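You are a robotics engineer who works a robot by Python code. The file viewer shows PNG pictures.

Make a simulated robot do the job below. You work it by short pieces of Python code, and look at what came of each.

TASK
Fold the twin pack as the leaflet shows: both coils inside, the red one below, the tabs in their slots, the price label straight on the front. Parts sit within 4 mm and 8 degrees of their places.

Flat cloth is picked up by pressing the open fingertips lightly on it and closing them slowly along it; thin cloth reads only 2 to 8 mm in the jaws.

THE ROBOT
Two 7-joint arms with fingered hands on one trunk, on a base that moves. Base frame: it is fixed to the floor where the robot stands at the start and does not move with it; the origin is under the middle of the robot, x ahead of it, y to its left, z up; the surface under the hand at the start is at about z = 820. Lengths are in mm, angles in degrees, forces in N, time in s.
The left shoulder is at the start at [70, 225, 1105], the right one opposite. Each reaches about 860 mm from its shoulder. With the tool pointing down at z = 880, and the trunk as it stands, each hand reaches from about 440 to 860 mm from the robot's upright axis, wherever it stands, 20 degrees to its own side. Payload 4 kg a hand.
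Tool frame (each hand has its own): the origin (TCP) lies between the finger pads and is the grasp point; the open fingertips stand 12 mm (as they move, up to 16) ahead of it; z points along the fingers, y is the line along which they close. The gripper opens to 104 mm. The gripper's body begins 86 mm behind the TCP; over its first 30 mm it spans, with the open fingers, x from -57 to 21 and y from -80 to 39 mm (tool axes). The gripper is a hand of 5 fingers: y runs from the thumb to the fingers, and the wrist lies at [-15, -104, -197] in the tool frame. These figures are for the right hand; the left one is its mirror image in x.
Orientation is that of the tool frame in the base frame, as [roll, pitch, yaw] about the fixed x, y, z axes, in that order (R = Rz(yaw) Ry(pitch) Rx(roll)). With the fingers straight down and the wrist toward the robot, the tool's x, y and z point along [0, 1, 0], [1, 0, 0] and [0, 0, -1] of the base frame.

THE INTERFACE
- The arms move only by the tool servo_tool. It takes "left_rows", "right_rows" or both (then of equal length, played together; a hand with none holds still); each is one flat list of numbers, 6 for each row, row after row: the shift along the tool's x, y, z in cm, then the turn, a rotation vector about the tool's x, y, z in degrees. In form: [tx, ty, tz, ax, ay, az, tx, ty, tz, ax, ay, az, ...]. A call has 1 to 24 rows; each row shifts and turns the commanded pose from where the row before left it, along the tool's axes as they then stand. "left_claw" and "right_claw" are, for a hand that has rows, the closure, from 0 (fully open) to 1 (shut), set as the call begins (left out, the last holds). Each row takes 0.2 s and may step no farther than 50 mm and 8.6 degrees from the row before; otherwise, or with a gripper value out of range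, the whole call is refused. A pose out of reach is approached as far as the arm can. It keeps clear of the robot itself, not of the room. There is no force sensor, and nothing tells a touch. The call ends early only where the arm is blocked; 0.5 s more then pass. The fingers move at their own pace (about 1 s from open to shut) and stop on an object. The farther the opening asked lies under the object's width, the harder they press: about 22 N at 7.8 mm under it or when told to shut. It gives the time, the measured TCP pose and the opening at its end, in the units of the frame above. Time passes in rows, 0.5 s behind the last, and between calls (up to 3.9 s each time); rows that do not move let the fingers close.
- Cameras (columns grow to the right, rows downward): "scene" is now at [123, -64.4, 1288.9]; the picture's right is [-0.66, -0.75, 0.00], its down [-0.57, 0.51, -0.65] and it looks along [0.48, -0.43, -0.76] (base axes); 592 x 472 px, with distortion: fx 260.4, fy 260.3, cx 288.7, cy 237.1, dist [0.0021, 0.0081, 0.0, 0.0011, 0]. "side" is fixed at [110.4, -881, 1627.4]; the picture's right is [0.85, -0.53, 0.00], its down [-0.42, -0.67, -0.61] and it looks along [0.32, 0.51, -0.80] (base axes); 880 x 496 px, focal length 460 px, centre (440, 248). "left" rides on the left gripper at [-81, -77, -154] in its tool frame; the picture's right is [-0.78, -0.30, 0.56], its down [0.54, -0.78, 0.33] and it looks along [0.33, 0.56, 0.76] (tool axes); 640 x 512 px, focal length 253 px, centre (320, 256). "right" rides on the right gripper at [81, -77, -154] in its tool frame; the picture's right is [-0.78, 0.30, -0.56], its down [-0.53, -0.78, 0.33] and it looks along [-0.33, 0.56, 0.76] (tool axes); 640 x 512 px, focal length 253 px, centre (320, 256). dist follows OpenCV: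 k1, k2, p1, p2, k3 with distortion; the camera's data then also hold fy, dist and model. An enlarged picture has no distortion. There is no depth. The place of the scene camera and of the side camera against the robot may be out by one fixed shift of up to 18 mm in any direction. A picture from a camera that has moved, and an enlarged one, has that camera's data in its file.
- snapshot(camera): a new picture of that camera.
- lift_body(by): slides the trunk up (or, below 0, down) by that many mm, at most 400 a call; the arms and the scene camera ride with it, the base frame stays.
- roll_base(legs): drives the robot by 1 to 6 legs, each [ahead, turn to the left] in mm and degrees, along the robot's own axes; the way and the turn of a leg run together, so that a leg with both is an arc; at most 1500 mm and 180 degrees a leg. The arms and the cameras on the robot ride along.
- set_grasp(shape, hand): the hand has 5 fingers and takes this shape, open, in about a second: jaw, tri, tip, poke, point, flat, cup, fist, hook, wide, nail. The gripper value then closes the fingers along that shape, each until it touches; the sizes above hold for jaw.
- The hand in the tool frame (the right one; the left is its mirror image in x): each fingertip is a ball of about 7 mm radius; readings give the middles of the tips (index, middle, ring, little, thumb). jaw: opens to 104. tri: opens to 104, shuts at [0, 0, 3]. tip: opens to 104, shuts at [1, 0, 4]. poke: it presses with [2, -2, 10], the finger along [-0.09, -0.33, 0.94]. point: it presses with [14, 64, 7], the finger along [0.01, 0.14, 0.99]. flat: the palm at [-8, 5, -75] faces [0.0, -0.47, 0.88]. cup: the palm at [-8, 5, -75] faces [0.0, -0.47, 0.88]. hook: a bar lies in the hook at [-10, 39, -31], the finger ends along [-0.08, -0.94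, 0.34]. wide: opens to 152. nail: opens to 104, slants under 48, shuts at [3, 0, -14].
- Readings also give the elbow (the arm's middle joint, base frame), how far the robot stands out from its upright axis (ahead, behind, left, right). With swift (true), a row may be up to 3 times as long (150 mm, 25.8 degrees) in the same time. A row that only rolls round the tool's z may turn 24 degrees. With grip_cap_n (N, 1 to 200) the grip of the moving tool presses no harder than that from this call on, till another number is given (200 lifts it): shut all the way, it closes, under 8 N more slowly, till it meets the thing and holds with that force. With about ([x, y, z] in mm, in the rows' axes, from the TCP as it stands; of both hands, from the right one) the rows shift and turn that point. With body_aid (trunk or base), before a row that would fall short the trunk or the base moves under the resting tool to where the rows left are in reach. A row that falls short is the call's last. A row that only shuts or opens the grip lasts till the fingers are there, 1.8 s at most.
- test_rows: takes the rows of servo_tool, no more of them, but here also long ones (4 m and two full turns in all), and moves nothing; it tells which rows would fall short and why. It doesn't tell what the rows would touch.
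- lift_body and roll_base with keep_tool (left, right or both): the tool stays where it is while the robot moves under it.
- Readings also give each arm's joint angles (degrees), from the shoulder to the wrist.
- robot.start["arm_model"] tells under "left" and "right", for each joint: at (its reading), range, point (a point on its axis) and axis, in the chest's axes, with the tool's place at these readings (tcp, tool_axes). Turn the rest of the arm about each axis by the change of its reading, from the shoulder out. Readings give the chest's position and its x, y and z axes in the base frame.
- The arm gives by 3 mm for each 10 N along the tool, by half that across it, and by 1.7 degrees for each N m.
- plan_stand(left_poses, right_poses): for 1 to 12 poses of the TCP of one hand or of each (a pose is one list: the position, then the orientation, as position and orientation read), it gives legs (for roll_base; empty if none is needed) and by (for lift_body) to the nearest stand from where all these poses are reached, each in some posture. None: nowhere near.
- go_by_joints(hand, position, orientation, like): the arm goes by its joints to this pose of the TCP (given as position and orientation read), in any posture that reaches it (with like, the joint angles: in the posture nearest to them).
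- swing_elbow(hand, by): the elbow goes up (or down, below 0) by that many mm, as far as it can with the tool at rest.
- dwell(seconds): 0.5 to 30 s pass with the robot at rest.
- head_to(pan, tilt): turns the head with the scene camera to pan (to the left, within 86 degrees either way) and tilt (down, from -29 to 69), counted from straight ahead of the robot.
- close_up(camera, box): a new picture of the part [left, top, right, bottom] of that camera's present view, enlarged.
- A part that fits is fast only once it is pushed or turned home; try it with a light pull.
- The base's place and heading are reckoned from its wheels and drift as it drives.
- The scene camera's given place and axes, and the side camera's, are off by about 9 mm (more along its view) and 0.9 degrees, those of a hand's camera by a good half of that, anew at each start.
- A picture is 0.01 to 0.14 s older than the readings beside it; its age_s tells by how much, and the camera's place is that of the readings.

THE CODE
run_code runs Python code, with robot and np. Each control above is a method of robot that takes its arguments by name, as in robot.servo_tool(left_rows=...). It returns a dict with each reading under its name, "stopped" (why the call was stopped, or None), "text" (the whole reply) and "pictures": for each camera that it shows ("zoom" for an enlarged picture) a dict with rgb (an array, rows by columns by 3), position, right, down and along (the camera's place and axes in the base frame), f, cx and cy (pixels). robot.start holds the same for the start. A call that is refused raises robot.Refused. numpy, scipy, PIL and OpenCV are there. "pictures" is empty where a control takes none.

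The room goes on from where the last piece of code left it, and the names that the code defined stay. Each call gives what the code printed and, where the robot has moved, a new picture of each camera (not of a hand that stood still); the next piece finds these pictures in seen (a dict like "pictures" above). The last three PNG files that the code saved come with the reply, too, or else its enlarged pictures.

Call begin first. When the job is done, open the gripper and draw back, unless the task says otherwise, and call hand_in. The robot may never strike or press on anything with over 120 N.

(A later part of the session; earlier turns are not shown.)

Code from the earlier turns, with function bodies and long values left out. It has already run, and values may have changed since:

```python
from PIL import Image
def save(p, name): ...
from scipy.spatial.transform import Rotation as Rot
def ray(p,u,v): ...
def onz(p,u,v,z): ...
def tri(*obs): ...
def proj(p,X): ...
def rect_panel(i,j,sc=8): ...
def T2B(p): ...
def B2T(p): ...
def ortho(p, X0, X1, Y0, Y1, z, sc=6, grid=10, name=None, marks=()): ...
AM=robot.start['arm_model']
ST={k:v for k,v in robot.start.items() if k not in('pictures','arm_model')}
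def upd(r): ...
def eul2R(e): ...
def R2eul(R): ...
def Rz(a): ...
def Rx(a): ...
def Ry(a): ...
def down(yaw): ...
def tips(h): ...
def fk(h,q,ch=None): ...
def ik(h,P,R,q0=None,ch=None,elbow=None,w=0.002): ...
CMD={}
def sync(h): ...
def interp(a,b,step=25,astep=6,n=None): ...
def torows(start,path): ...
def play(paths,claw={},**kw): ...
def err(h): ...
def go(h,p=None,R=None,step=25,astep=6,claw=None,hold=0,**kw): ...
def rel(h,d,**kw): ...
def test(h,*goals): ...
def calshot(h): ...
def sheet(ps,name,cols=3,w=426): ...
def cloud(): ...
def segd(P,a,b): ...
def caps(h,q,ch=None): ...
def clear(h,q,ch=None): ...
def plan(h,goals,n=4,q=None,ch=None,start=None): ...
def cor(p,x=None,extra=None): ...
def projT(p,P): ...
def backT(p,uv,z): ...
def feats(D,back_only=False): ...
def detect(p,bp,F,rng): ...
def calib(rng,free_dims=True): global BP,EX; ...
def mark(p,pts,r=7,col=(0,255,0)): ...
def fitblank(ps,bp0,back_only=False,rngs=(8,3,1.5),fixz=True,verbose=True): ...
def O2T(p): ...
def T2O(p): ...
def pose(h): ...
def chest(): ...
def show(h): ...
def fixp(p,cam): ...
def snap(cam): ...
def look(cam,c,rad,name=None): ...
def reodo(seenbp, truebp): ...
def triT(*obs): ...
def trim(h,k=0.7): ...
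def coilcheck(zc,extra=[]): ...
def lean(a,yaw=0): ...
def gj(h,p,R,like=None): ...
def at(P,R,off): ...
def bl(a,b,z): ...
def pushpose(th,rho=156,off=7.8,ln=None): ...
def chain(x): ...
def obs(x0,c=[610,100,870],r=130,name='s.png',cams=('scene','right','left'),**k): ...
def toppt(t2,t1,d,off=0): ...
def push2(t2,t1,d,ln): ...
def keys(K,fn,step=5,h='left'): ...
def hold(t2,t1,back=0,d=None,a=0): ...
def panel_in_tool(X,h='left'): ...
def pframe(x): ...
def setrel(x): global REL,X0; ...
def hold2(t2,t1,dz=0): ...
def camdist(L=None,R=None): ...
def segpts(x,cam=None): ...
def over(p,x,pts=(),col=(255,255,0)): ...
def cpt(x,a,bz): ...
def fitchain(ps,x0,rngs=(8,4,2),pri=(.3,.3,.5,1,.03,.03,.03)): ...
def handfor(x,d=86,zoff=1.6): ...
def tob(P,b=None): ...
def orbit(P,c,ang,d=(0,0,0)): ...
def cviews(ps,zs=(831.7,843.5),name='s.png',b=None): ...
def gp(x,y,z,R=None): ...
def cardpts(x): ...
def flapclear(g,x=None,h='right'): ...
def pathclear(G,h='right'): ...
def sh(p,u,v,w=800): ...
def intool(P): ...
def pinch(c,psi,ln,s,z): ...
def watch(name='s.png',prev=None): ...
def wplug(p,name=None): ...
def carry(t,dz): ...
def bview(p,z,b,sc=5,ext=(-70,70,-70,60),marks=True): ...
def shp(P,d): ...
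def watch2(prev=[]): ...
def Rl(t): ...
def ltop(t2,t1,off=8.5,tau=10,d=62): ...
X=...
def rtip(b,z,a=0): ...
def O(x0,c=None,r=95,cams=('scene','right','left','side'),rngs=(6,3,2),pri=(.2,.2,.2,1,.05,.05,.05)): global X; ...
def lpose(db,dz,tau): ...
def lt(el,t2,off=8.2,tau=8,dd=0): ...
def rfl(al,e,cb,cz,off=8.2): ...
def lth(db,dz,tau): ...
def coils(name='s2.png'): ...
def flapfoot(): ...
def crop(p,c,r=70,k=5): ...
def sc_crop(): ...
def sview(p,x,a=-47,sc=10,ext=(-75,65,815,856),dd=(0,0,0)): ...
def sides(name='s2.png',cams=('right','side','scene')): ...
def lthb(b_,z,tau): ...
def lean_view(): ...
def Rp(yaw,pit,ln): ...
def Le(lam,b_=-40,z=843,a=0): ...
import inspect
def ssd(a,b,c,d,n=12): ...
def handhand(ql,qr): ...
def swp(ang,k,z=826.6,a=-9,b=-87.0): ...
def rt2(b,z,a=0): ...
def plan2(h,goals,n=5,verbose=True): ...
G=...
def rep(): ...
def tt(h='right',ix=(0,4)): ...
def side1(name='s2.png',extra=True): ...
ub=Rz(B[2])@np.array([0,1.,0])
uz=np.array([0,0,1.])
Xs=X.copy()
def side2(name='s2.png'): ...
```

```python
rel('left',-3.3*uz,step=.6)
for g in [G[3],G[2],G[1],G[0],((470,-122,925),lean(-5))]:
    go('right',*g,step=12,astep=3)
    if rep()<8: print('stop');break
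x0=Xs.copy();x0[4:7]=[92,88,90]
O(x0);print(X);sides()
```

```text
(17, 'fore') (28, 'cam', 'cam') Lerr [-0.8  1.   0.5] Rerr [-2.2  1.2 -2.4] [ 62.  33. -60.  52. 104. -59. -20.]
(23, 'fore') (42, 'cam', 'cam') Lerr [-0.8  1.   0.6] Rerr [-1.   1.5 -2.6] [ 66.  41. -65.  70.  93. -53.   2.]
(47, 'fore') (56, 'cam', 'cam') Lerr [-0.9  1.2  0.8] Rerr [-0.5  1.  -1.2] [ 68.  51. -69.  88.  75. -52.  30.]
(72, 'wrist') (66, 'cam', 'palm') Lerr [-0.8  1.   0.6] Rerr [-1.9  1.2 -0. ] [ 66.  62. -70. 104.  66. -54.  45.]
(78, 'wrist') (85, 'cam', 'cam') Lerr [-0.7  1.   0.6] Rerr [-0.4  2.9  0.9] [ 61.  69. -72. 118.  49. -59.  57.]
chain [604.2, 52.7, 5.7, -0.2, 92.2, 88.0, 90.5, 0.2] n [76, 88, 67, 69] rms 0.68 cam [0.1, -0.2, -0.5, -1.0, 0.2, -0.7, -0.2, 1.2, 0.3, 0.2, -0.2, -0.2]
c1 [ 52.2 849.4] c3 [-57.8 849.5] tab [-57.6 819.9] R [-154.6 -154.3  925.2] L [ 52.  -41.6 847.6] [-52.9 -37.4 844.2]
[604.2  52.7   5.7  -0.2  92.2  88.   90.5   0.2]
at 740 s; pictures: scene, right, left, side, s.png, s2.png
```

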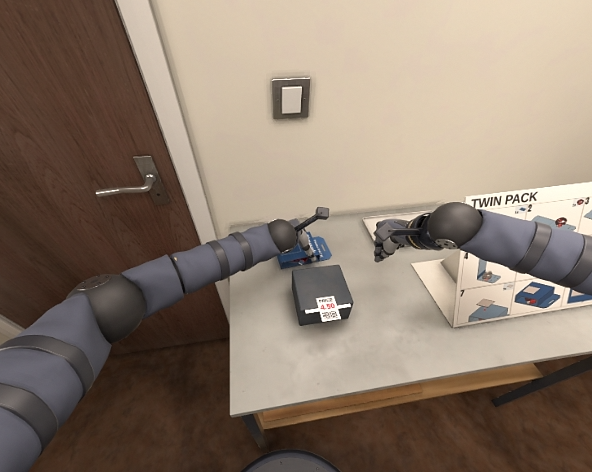

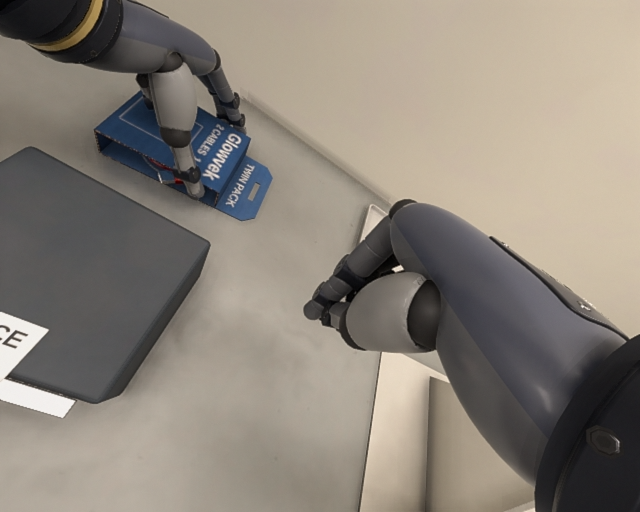

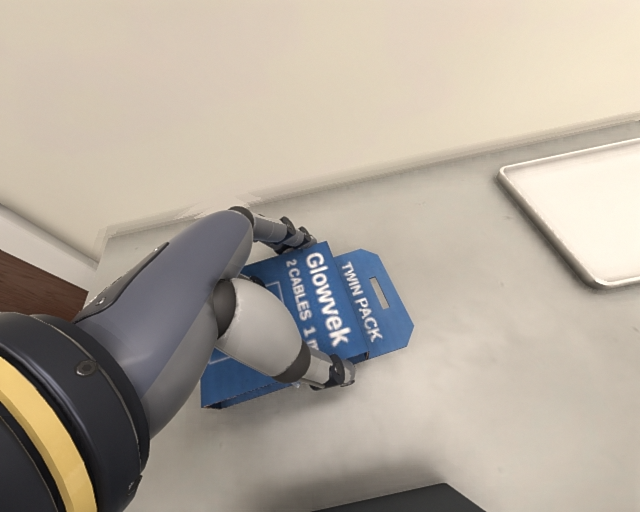

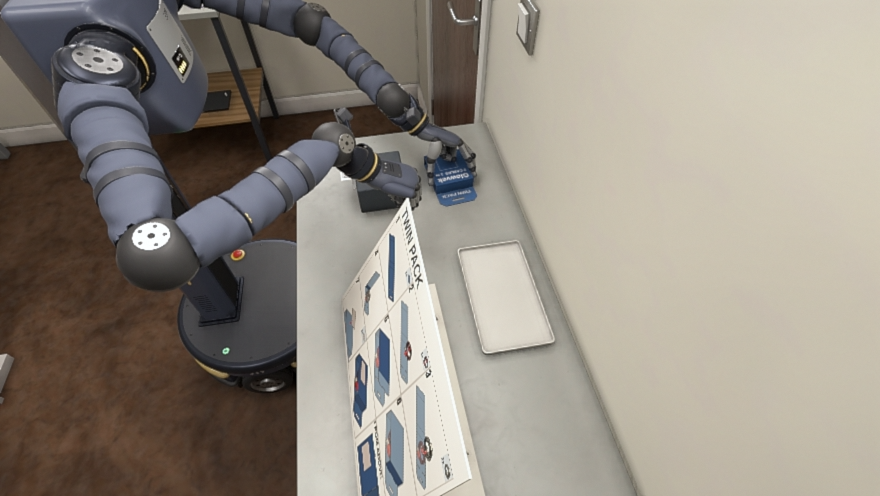

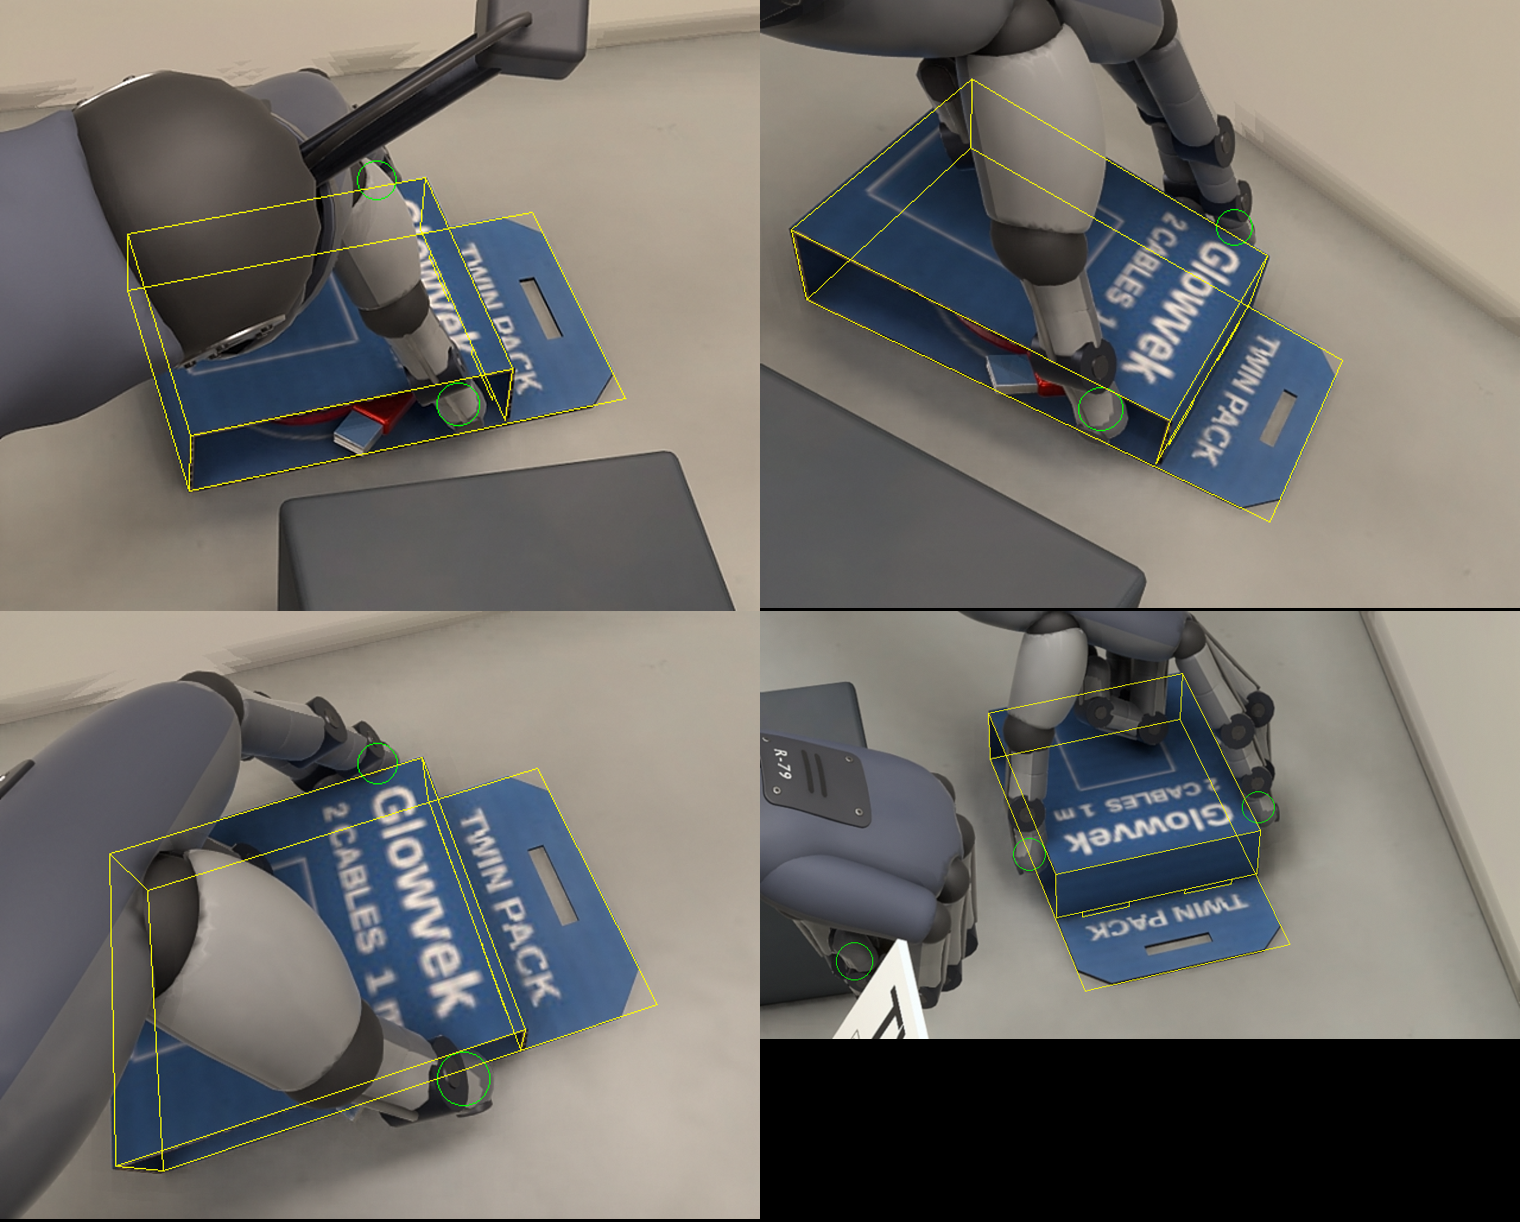

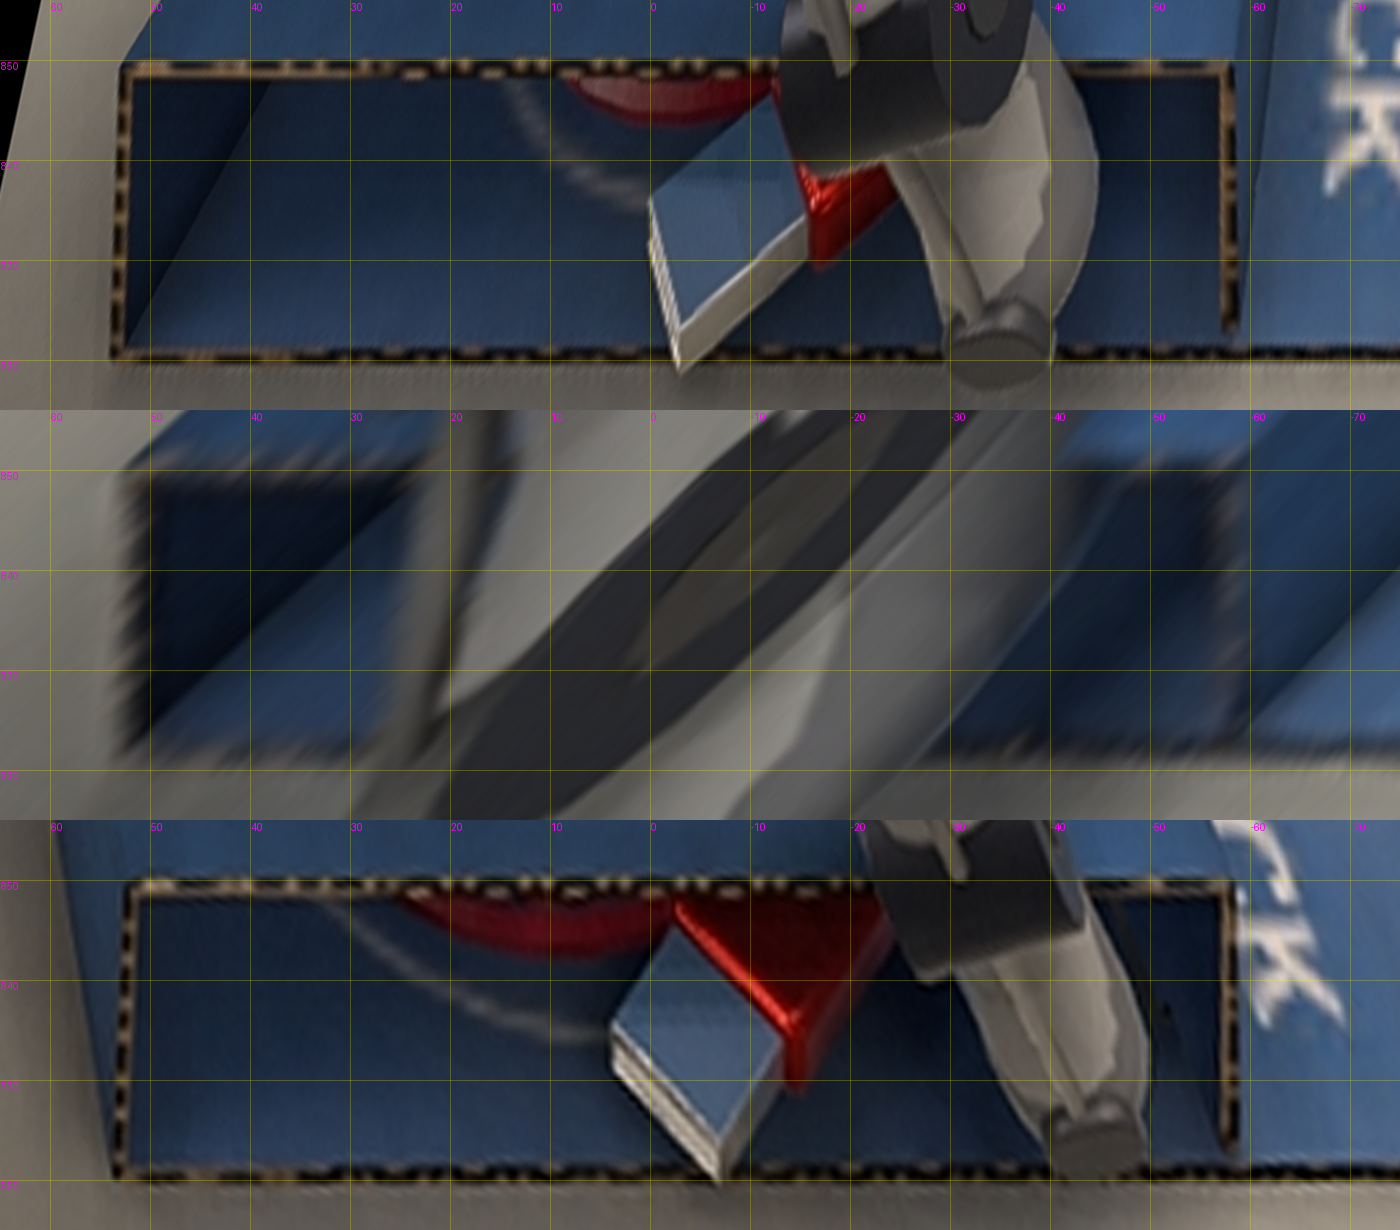

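```python
c=np.array([378,20,896.])
PL=[look('scene',c,55),look('side',c,55),snap('right'),look('scene',[430,20,870],110)]
sheet([Image.fromarray(p['rgb'].astype(np.uint8)) for p in PL],'s.png',2,850)
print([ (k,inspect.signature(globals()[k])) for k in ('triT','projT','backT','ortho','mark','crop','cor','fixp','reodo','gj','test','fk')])
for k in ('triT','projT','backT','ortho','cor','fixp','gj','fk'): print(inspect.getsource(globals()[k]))
```

```text
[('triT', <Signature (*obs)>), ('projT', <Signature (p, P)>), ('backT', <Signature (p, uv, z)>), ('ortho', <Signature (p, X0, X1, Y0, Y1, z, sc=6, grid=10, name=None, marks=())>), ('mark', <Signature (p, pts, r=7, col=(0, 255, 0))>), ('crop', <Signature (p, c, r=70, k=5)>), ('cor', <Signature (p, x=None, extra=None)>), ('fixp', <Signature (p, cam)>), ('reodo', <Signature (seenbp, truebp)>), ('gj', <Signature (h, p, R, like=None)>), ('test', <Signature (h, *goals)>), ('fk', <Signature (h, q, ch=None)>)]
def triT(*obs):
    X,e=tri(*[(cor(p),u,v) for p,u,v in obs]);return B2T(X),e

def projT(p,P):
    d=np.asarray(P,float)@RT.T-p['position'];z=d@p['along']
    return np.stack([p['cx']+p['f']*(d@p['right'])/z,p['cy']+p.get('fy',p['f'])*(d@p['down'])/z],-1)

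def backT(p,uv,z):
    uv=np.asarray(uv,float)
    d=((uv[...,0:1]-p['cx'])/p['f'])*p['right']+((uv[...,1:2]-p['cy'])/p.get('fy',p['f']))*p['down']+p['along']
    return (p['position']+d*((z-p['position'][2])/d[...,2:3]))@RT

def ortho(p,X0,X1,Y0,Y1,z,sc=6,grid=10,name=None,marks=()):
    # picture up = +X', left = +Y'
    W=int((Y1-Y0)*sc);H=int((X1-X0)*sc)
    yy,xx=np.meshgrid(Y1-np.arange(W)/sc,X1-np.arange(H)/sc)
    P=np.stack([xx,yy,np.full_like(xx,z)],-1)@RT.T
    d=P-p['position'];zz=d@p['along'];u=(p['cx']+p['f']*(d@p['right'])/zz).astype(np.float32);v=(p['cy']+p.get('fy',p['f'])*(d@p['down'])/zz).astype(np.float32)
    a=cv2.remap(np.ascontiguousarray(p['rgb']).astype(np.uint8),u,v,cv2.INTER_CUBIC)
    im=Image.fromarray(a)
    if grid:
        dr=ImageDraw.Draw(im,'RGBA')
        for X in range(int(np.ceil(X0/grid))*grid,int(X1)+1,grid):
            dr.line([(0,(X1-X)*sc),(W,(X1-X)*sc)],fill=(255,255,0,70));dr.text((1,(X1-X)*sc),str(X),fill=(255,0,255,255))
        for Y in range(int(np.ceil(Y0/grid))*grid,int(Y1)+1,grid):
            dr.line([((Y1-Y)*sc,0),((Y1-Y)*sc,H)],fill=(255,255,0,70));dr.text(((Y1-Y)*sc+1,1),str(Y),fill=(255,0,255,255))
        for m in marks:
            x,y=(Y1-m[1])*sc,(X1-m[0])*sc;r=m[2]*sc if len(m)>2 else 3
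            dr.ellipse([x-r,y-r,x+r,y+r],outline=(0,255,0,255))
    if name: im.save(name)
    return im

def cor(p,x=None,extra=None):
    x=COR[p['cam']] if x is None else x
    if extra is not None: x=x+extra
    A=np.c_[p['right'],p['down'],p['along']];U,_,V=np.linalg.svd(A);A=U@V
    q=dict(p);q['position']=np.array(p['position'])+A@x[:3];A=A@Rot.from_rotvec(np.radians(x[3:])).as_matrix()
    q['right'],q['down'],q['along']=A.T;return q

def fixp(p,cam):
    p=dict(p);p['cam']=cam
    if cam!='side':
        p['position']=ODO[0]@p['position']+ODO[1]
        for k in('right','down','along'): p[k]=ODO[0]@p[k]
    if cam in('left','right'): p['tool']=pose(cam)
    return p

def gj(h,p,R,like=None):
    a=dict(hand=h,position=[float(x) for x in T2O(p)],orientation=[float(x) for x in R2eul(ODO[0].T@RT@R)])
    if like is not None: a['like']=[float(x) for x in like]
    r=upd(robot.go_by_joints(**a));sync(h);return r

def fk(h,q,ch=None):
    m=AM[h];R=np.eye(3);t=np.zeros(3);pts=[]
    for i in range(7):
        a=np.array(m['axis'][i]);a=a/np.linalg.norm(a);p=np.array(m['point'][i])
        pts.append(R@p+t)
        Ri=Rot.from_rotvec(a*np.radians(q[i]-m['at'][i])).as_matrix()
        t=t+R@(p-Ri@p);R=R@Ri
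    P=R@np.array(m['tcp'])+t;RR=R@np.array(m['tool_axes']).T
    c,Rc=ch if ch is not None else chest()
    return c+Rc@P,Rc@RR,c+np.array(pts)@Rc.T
at 742 s; pictures: s.png
```

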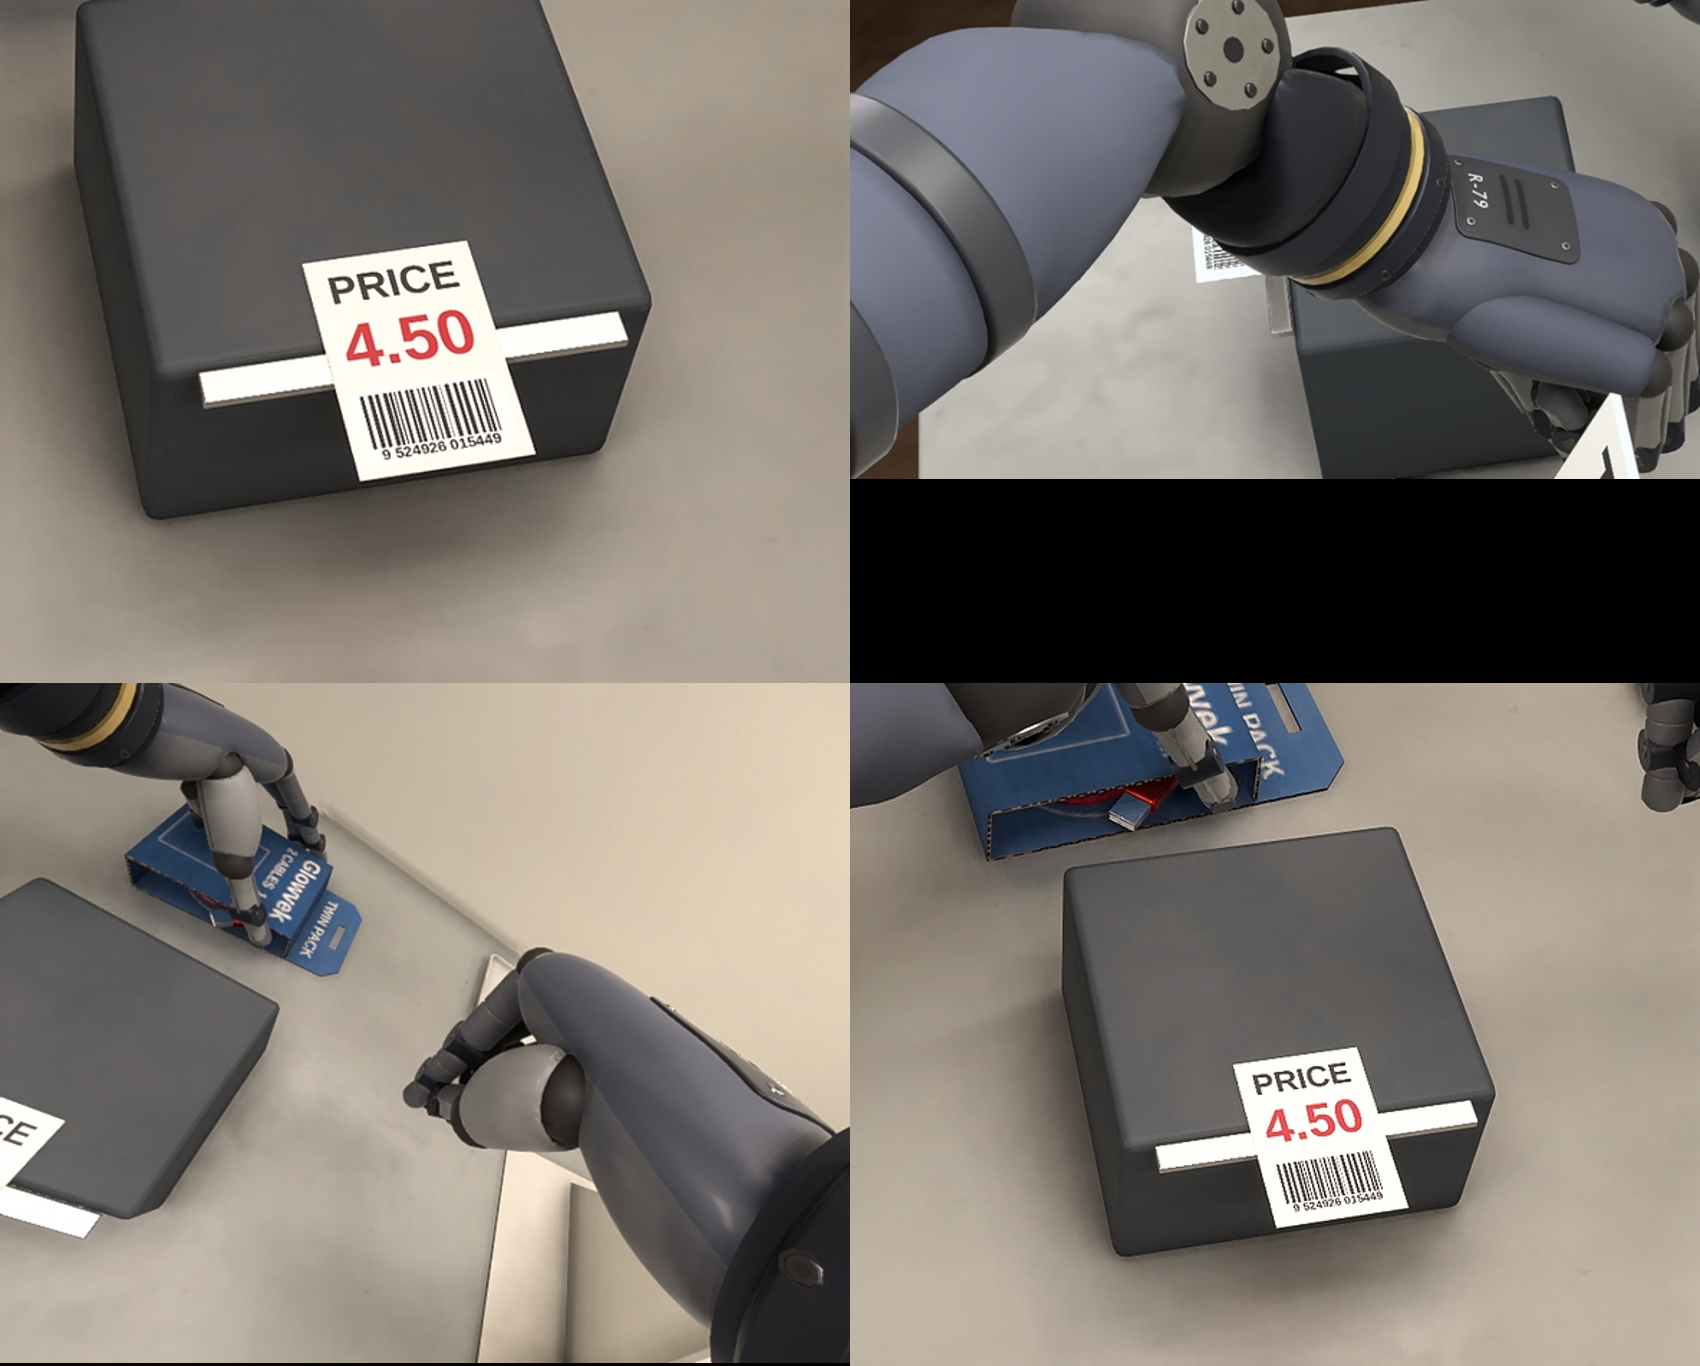

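```python
def Rb(yaw,p,roll=0):
    y_,p_=np.radians(yaw),np.radians(p)
    z=np.array([np.cos(y_)*np.cos(p_),np.sin(y_)*np.cos(p_),-np.sin(p_)]);y=np.array([-np.cos(y_)*np.sin(p_),-np.sin(y_)*np.sin(p_),-np.cos(p_)])
    return np.c_[np.cross(y,z),y,z]@Rz(roll)
rng=np.random.default_rng(0)
def iks(h,P,R,n=14):
    rg=np.array(AM[h]['range']);out=[]
    for i in range(n):
        q0=np.r_[rng.uniform(20,80),rng.uniform(0,60),rng.uniform(-90,0),rng.uniform(30,120),rng.uniform(-150,150),rng.uniform(-90,90),rng.uniform(-160,160)]
        q,e,pts=ik(h,np.array(P,float),R,q0)
        if e<1: out.append((round(np.minimum(q-rg[:,0],rg[:,1]-q).min()),np.round(q),np.round(pts[3]),np.round(pts[5])))
    out.sort(key=lambda r:-r[0]);return out
for name,P,R in [('disp',(352,20,896),Rb(0,0)),('pack6',(600,75,865),Rb(-84,20)),('pack25',(587,70,865),Rb(-65,20))]:
    print(name)
    for o in iks('left',P,R)[:6]: print('  ',o)
print(fk('left',ST['left_joint angles'])[2].round(),fk('right',ST['right_joint angles'])[2].round())
```

```text
disp
   (10, array([  17.,  -13.,  -78.,   97.,  -39.,  -99., -110.]), array([123., 299., 904.]), array([ 155.,    5., 1000.]))
   (8, array([  8., -15., -72.,  97., 132.,  92.,  63.]), array([ 77., 287., 897.]), array([ 155.,    5., 1000.]))
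   (4, array([  -3.,  -19.,  -64.,   97.,  -57.,  -83., -125.]), array([ 19., 267., 902.]), array([ 155.,    5., 1000.]))
   (2, array([  -7.,  -21.,  -62.,   97.,  -60.,  -79., -127.]), array([  1., 258., 907.]), array([ 155.,    5., 1000.]))
   (2, array([ -7., -21., -62.,  97., 120.,  79.,  53.]), array([  1., 258., 907.]), array([ 155.,    5., 1000.]))
   (2, array([  64.,  -17., -113.,   97., -162.,  108.,  119.]), array([ 303.,  270., 1064.]), array([ 155.,    5., 1000.]))
pack6
   (32, array([ 63.,   9., -71.,  53., -95.,  62., -49.]), array([ 329.,  416., 1066.]), array([ 569.,  222., 1031.]))
   (31, array([ 62.,   8., -67.,  53.,  81., -63., 131.]), array([ 326.,  413., 1059.]), array([ 569.,  222., 1031.]))
   (31, array([  61.,    8.,  -66.,   53., -100.,   64.,  -49.]), array([ 325.,  412., 1057.]), array([ 569.,  222., 1031.]))
   (30, array([ 59.,   7., -61.,  53.,  76., -66., 130.]), array([ 320.,  407., 1048.]), array([ 569.,  222., 1031.]))
   (26, array([  55.,    3.,  -48.,   53., -115.,   72.,  -52.]), array([ 308.,  390., 1027.]), array([ 569.,  222., 1031.]))
   (25, array([  86.,    6., -122.,   53.,  -40.,   40.,  -61.]), array([ 360.,  403., 1171.]), array([ 569.,  222., 1031.]))
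pack25
   (38, array([  70.,   15.,  -89.,   71., -103.,   46.,   -8.]), array([ 337.,  449., 1094.]), array([ 510.,  199., 1031.]))
   (37, array([ 73.,  14., -95.,  71., -99.,  43.,  -7.]), array([ 342.,  448., 1110.]), array([ 510.,  199., 1031.]))
   (37, array([  76.,   14., -100.,   71.,  -95.,   40.,   -7.]), array([ 347.,  446., 1125.]), array([ 510.,  199., 1031.]))
   (37, array([  65.,   14.,  -81.,   71., -108.,   51.,  -10.]), array([ 327.,  447., 1071.]), array([ 510.,  199., 1031.]))
   (36, array([  60.,   13.,  -73.,   71., -114.,   56.,  -12.]), array([ 317.,  442., 1049.]), array([ 510.,  199., 1031.]))
   (15, array([ 37.,  -8., -23.,  71.,  28., -81., 143.]), array([239., 332., 957.]), array([ 510.,  199., 1031.]))
[[  30.  322. 1207.]
 [  31.  392. 1207.]
 [ 121.  392. 1166.]
 [ 331.  372. 1069.]
 [ 392.  295. 1046.]
 [ 488.  110. 1013.]
 [ 524.   93.  974.]] [[  23.   12. 1207.]
 [  21.  -58. 1207.]
 [  50. -151. 1190.]
 [ 136. -361. 1146.]
 [ 219. -304. 1134.]
 [ 364. -152. 1119.]
 [ 397. -148. 1076.]]
at 742 s; pictures: none, as the robot has not moved
```

```python
L0=CMD['left'];c=(X[0],X[1])
S=0.5-0.5*np.cos(np.linspace(0,np.pi,17)[1:])
path=[orbit(L0,c,4*s,(-1*s,-26*s,0.8*np.sin(np.pi*s))) for s in S]
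plan2('left',[path[-1]],n=2)
play({'left':path})
rel('left',-0.4*uz,step=1)
print(err('left'),ST['left_gripper_width'])
x0=X.copy();x0[2]+=4;x0[0]-=1;x0[1]-=26;O(x0);print(X)
B=np.array([X[0],X[1],X[2],821.7]);ua=Rz(B[2])@np.array([1.,0,0]);ub=Rz(B[2])@np.array([0,1.,0])
go('left',claw=0,hold=5)
print(ST['left_gripper_width'],np.round([tob(t,X) for t in tips('left')[[0,1,4]]],1))
O(X);print(X);print(np.round([tob(t,X) for t in tips('left')[[0,1,4]]],1))
```

```text
[ 65.  -5. -86.  55.  29. -50.  99.] e 0.0 elb [ 327.  337. 1071.] {'leaflet': (227, 'cam'), 'disp': (31, 'wrist'), 'table': (58, 'palm'), 'wall': (127, 'palm'), 'stand': (285, 'cam'), 'hh': (65, 'cam', 'palm')}
(array([-1.6,  0.8,  0.6]), array([-0.4, -0.1,  0.1])) 86.5
chain [604.1, 26.2, 9.1, -0.4, 94.5, 85.9, 87.4, 0.4] n [80, 86, 70, 84] rms 0.76 cam [0.2, 0.1, -0.3, -1.4, 0.4, -0.1, -0.0, 0.8, -0.2, 0.2, -0.2, -0.2]
c1 [ 51.1 848.9] c3 [-58.9 848.9] tab [-60.2 819.3] R [-159.3 -118.6  925.4] L [ 50.8 -42.1 847.6] [-54.5 -37.5 844.9]
[604.1  26.2   9.1  -0.4  94.5  85.9  87.4   0.4]
97.1 [[ 56.2 -42.1 846.5]
 [ 53.6 -27.1 837.2]
 [-62.6 -36.1 843.8]]
chain [602.3, 25.9, 8.4, -0.3, 92.6, 87.4, 88.5, 0.4] n [72, 88, 74, 85] rms 0.72 cam [0.1, -0.1, -0.5, -1.2, 0.6, -0.7, -0.6, 1.2, -0.0, 0.3, -0.3, -0.2]
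c1 [ 52. 849.] c3 [-58.  849.7] tab [-58.9 820.1] R [-155.7 -120.8  925.1] L [ 58.6 -41.4 846.5] [-60.3 -36.9 843.8]
[602.3  25.9   8.4  -0.3  92.6  87.4  88.5   0.4]
[[ 58.6 -41.4 846.5]
 [ 55.8 -26.4 837.2]
 [-60.3 -36.9 843.8]]
at 758 s; pictures: scene, left, side, s.png
```

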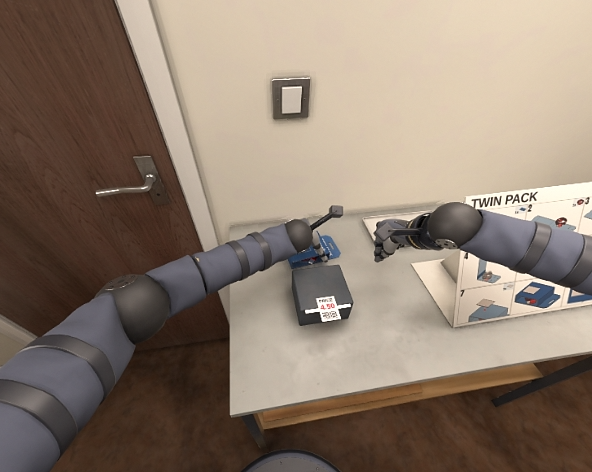

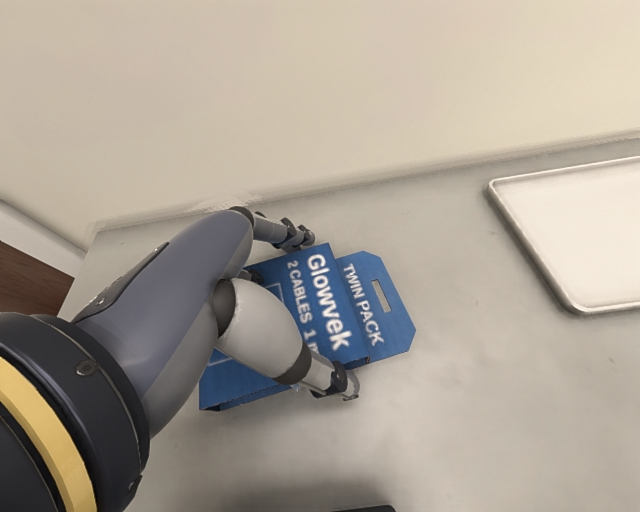

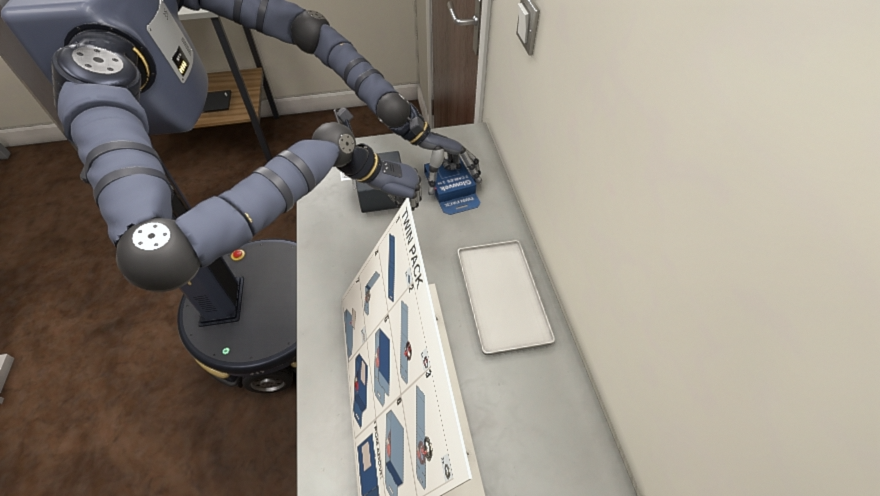

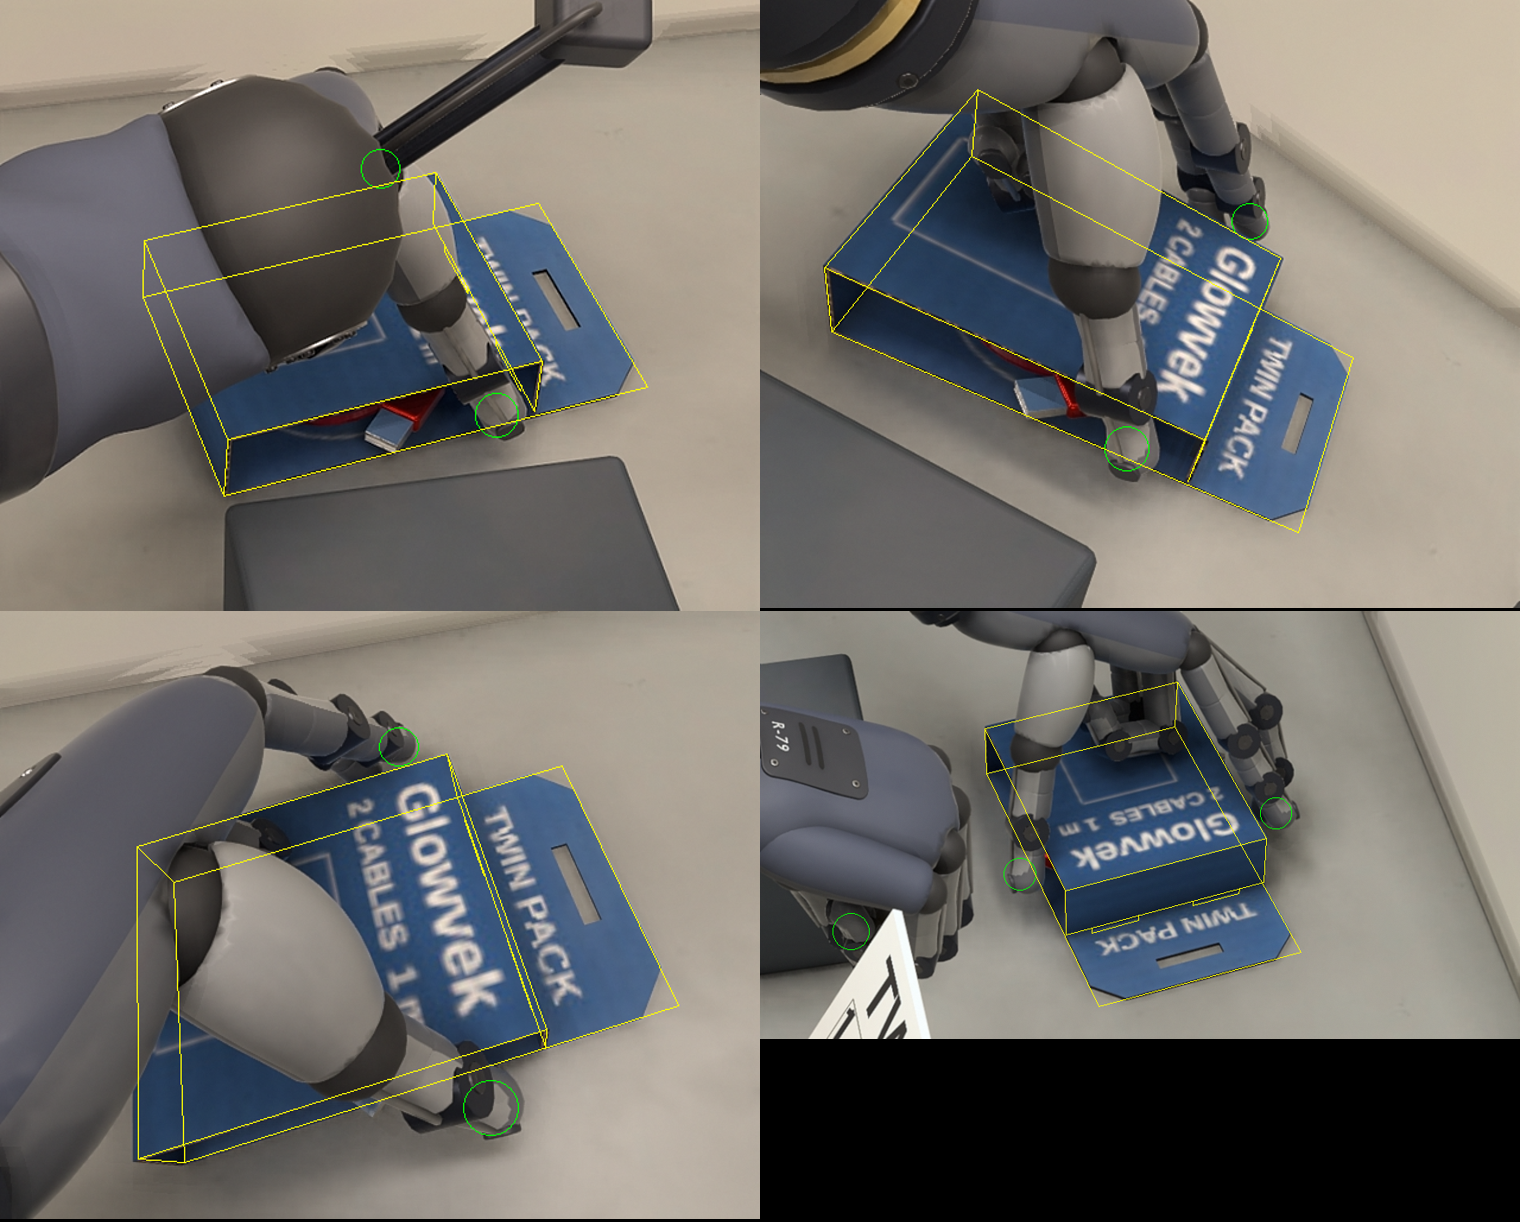

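```python
B=np.array([X[0],X[1],X[2],821.7]);ua=Rz(B[2])@np.array([1.,0,0]);ub=Rz(B[2])@np.array([0,1.,0])
rel('left',1.5*ua,step=1)
rel('left',25*uz,step=3)
rel('left',40*uz,step=12)
# a pose from which the left camera looks down on the far edge
Rv=Rz(-50)@lean(10,0) 
for yaw,ln,P in ((-60,0,(640,130,930)),(-90,0,(690,110,930)),(0,25,(690,60,930)),(-30,20,(690,90,930))):
    R=Rz(yaw)@lean(ln);q,e,pts=ik('left',np.array(P,float),R);print(yaw,ln,np.round(q),round(e,1),(np.array(P)+R@[-81,-77,-154]).round(),clear('left',q))
O(X);print(X)
```

```text
-60 0 [ 71.   7. -64.  50.  75. -61. -25.] 0.0 [ 531.  156. 1084.] {'leaflet': (395, 'cam'), 'disp': (175, 'palm'), 'table': (160, 'palm'), 'wall': (73, 'palm'), 'stand': (430, 'palm')}
-90 0 [ 82. -10. -79.   7. 113. -65. -80.] 40.5 [ 609.  187. 1084.] {'leaflet': (395, 'palm'), 'disp': (183, 'palm'), 'table': (165, 'palm'), 'wall': (62, 'palm'), 'stand': (419, 'palm')}
0 25 [ 74.  -1. -76.  43.  55. -46.  58.] 0.0 [ 613.   52. 1104.] {'leaflet': (317, 'cam'), 'disp': (166, 'wrist'), 'table': (145, 'palm'), 'wall': (35, 'palm'), 'stand': (404, 'cam')}
-30 20 [ 79. -12. -52.   7.  77. -52. -16.] 0.5 [ 612.  108. 1102.] {'leaflet': (368, 'cam'), 'disp': (208, 'wrist'), 'table': (149, 'palm'), 'wall': (14, 'palm'), 'stand': (441, 'palm')}
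chain [602.2, 25.8, 8.4, -0.3, 93.0, 87.3, 85.1, 0.5] n [120, 98, 70, 93] rms 0.7 cam [0.3, 0.1, -0.7, -1.1, 0.7, -0.6, -1.6, 0.4, -0.5, 0.4, -0.2, -0.1]
c1 [ 51.9 849. ] c3 [-58.1 849.1] tab [-60.7 819.6] R [-155.5 -120.6  924.9] L [ 61.2 -40.7 913. ] [-57.7 -36.2 910.3]
[602.2  25.8   8.4  -0.3  93.   87.3  85.1   0.5]
at 766 s; pictures: scene, left, side, s.png
```

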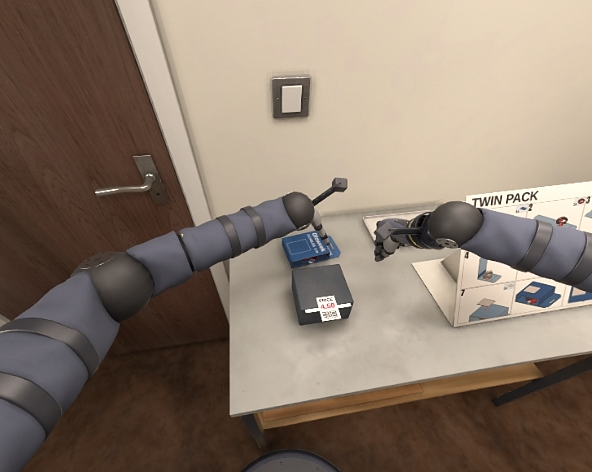

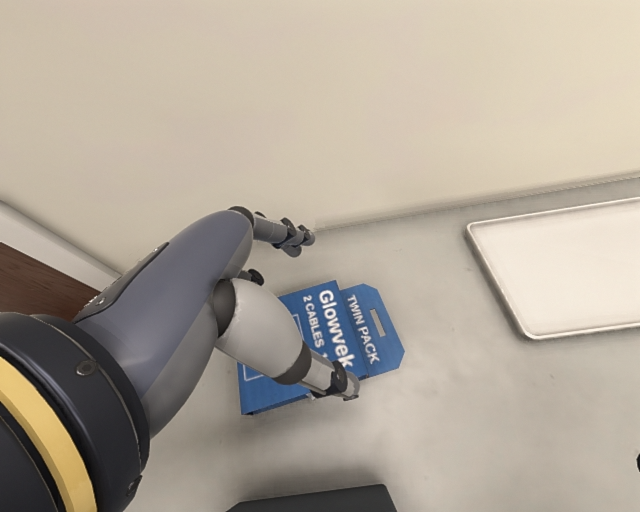

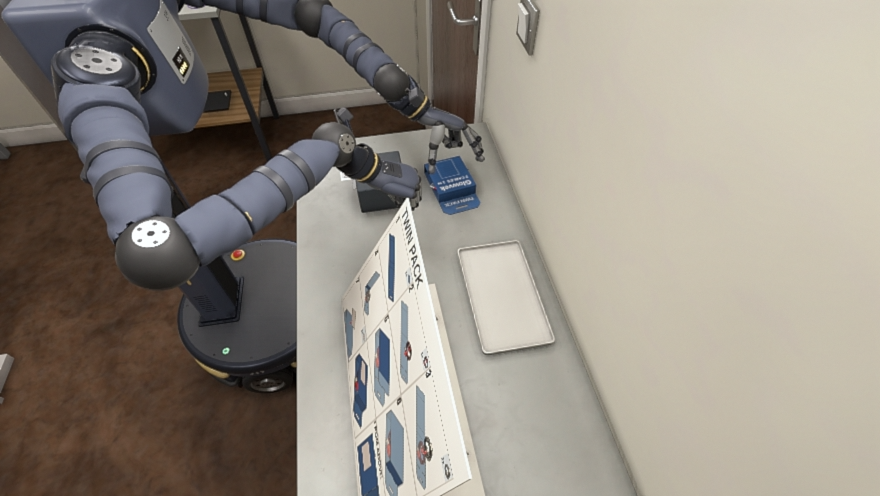

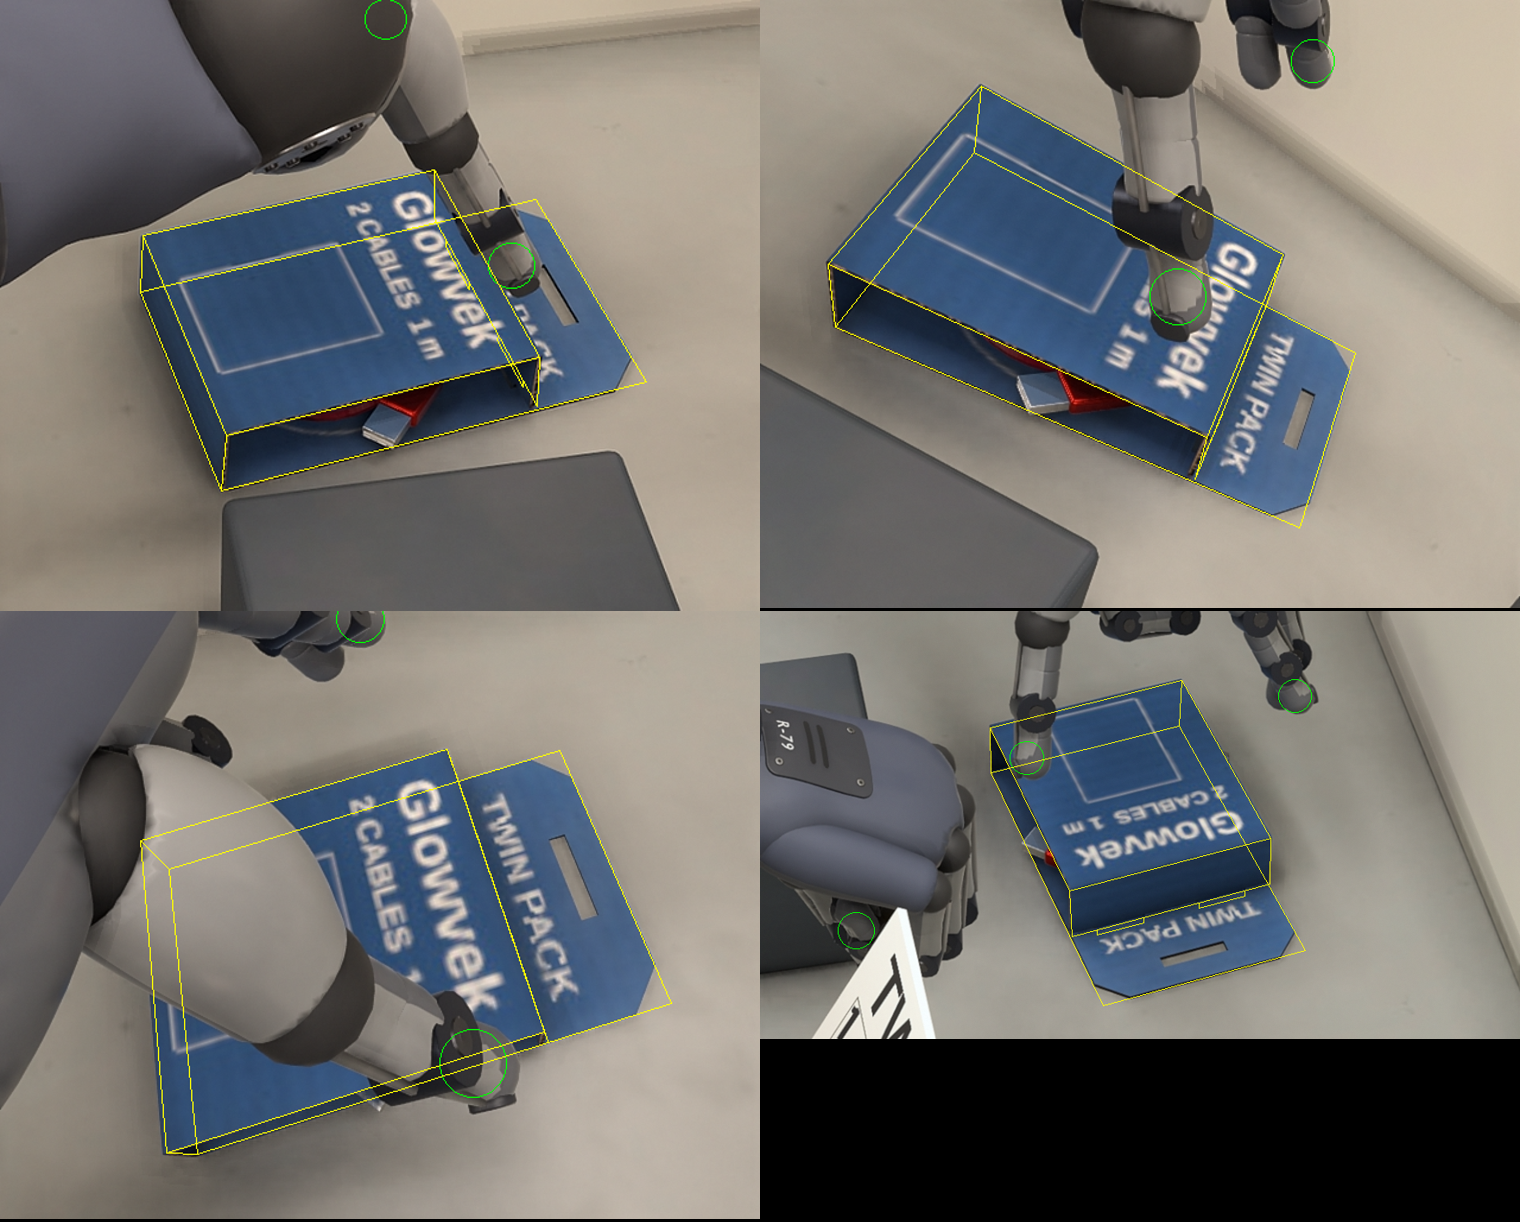

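```python
Rm=(Rot.from_matrix(CMD['left'][1])*Rot.from_rotvec(.5*Rot.from_matrix(CMD['left'][1].T@Rb(-82,22)).as_rotvec())).as_matrix()
G2=[((600,50,930),Rm),((592,95,905),Rb(-82,22))]
plan2('left',G2,n=5);print(test('left',*[(np.array(g[0],float),g[1]) for g in G2]))
print((np.array(G2[1][0])+G2[1][1]@[-81,-77,-154]).round())
```

```text
[ 67.   5. -68.  66.  53. -71. 116.] e 0.0 elb [ 339.  395. 1086.] {'leaflet': (243, 'cam'), 'disp': (98, 'palm'), 'table': (119, 'palm'), 'wall': (119, 'cam'), 'stand': (340, 'palm'), 'hh': (90, 'fore', 'cam')}
[ 58.  10. -54.  64.  69. -75. 138.] e 0.0 elb [ 316.  428. 1041.] {'leaflet': (372, 'wrist'), 'disp': (87, 'palm'), 'table': (75, 'palm'), 'wall': (82, 'cam'), 'stand': (399, 'palm'), 'hh': (178, 'wrist', 'cam')}
every row is in reach
left fingertips at the last pose, as now bent (base frame): [[600.0, -110.0, 848.0], [583.0, -107.0, 849.0], [574.0, -73.0, 931.0], [564.0, -65.0, 935.0], [581.0, -148.0, 959.0]]
[ 656.  219. 1034.]
at 768 s; pictures: scene, side
```

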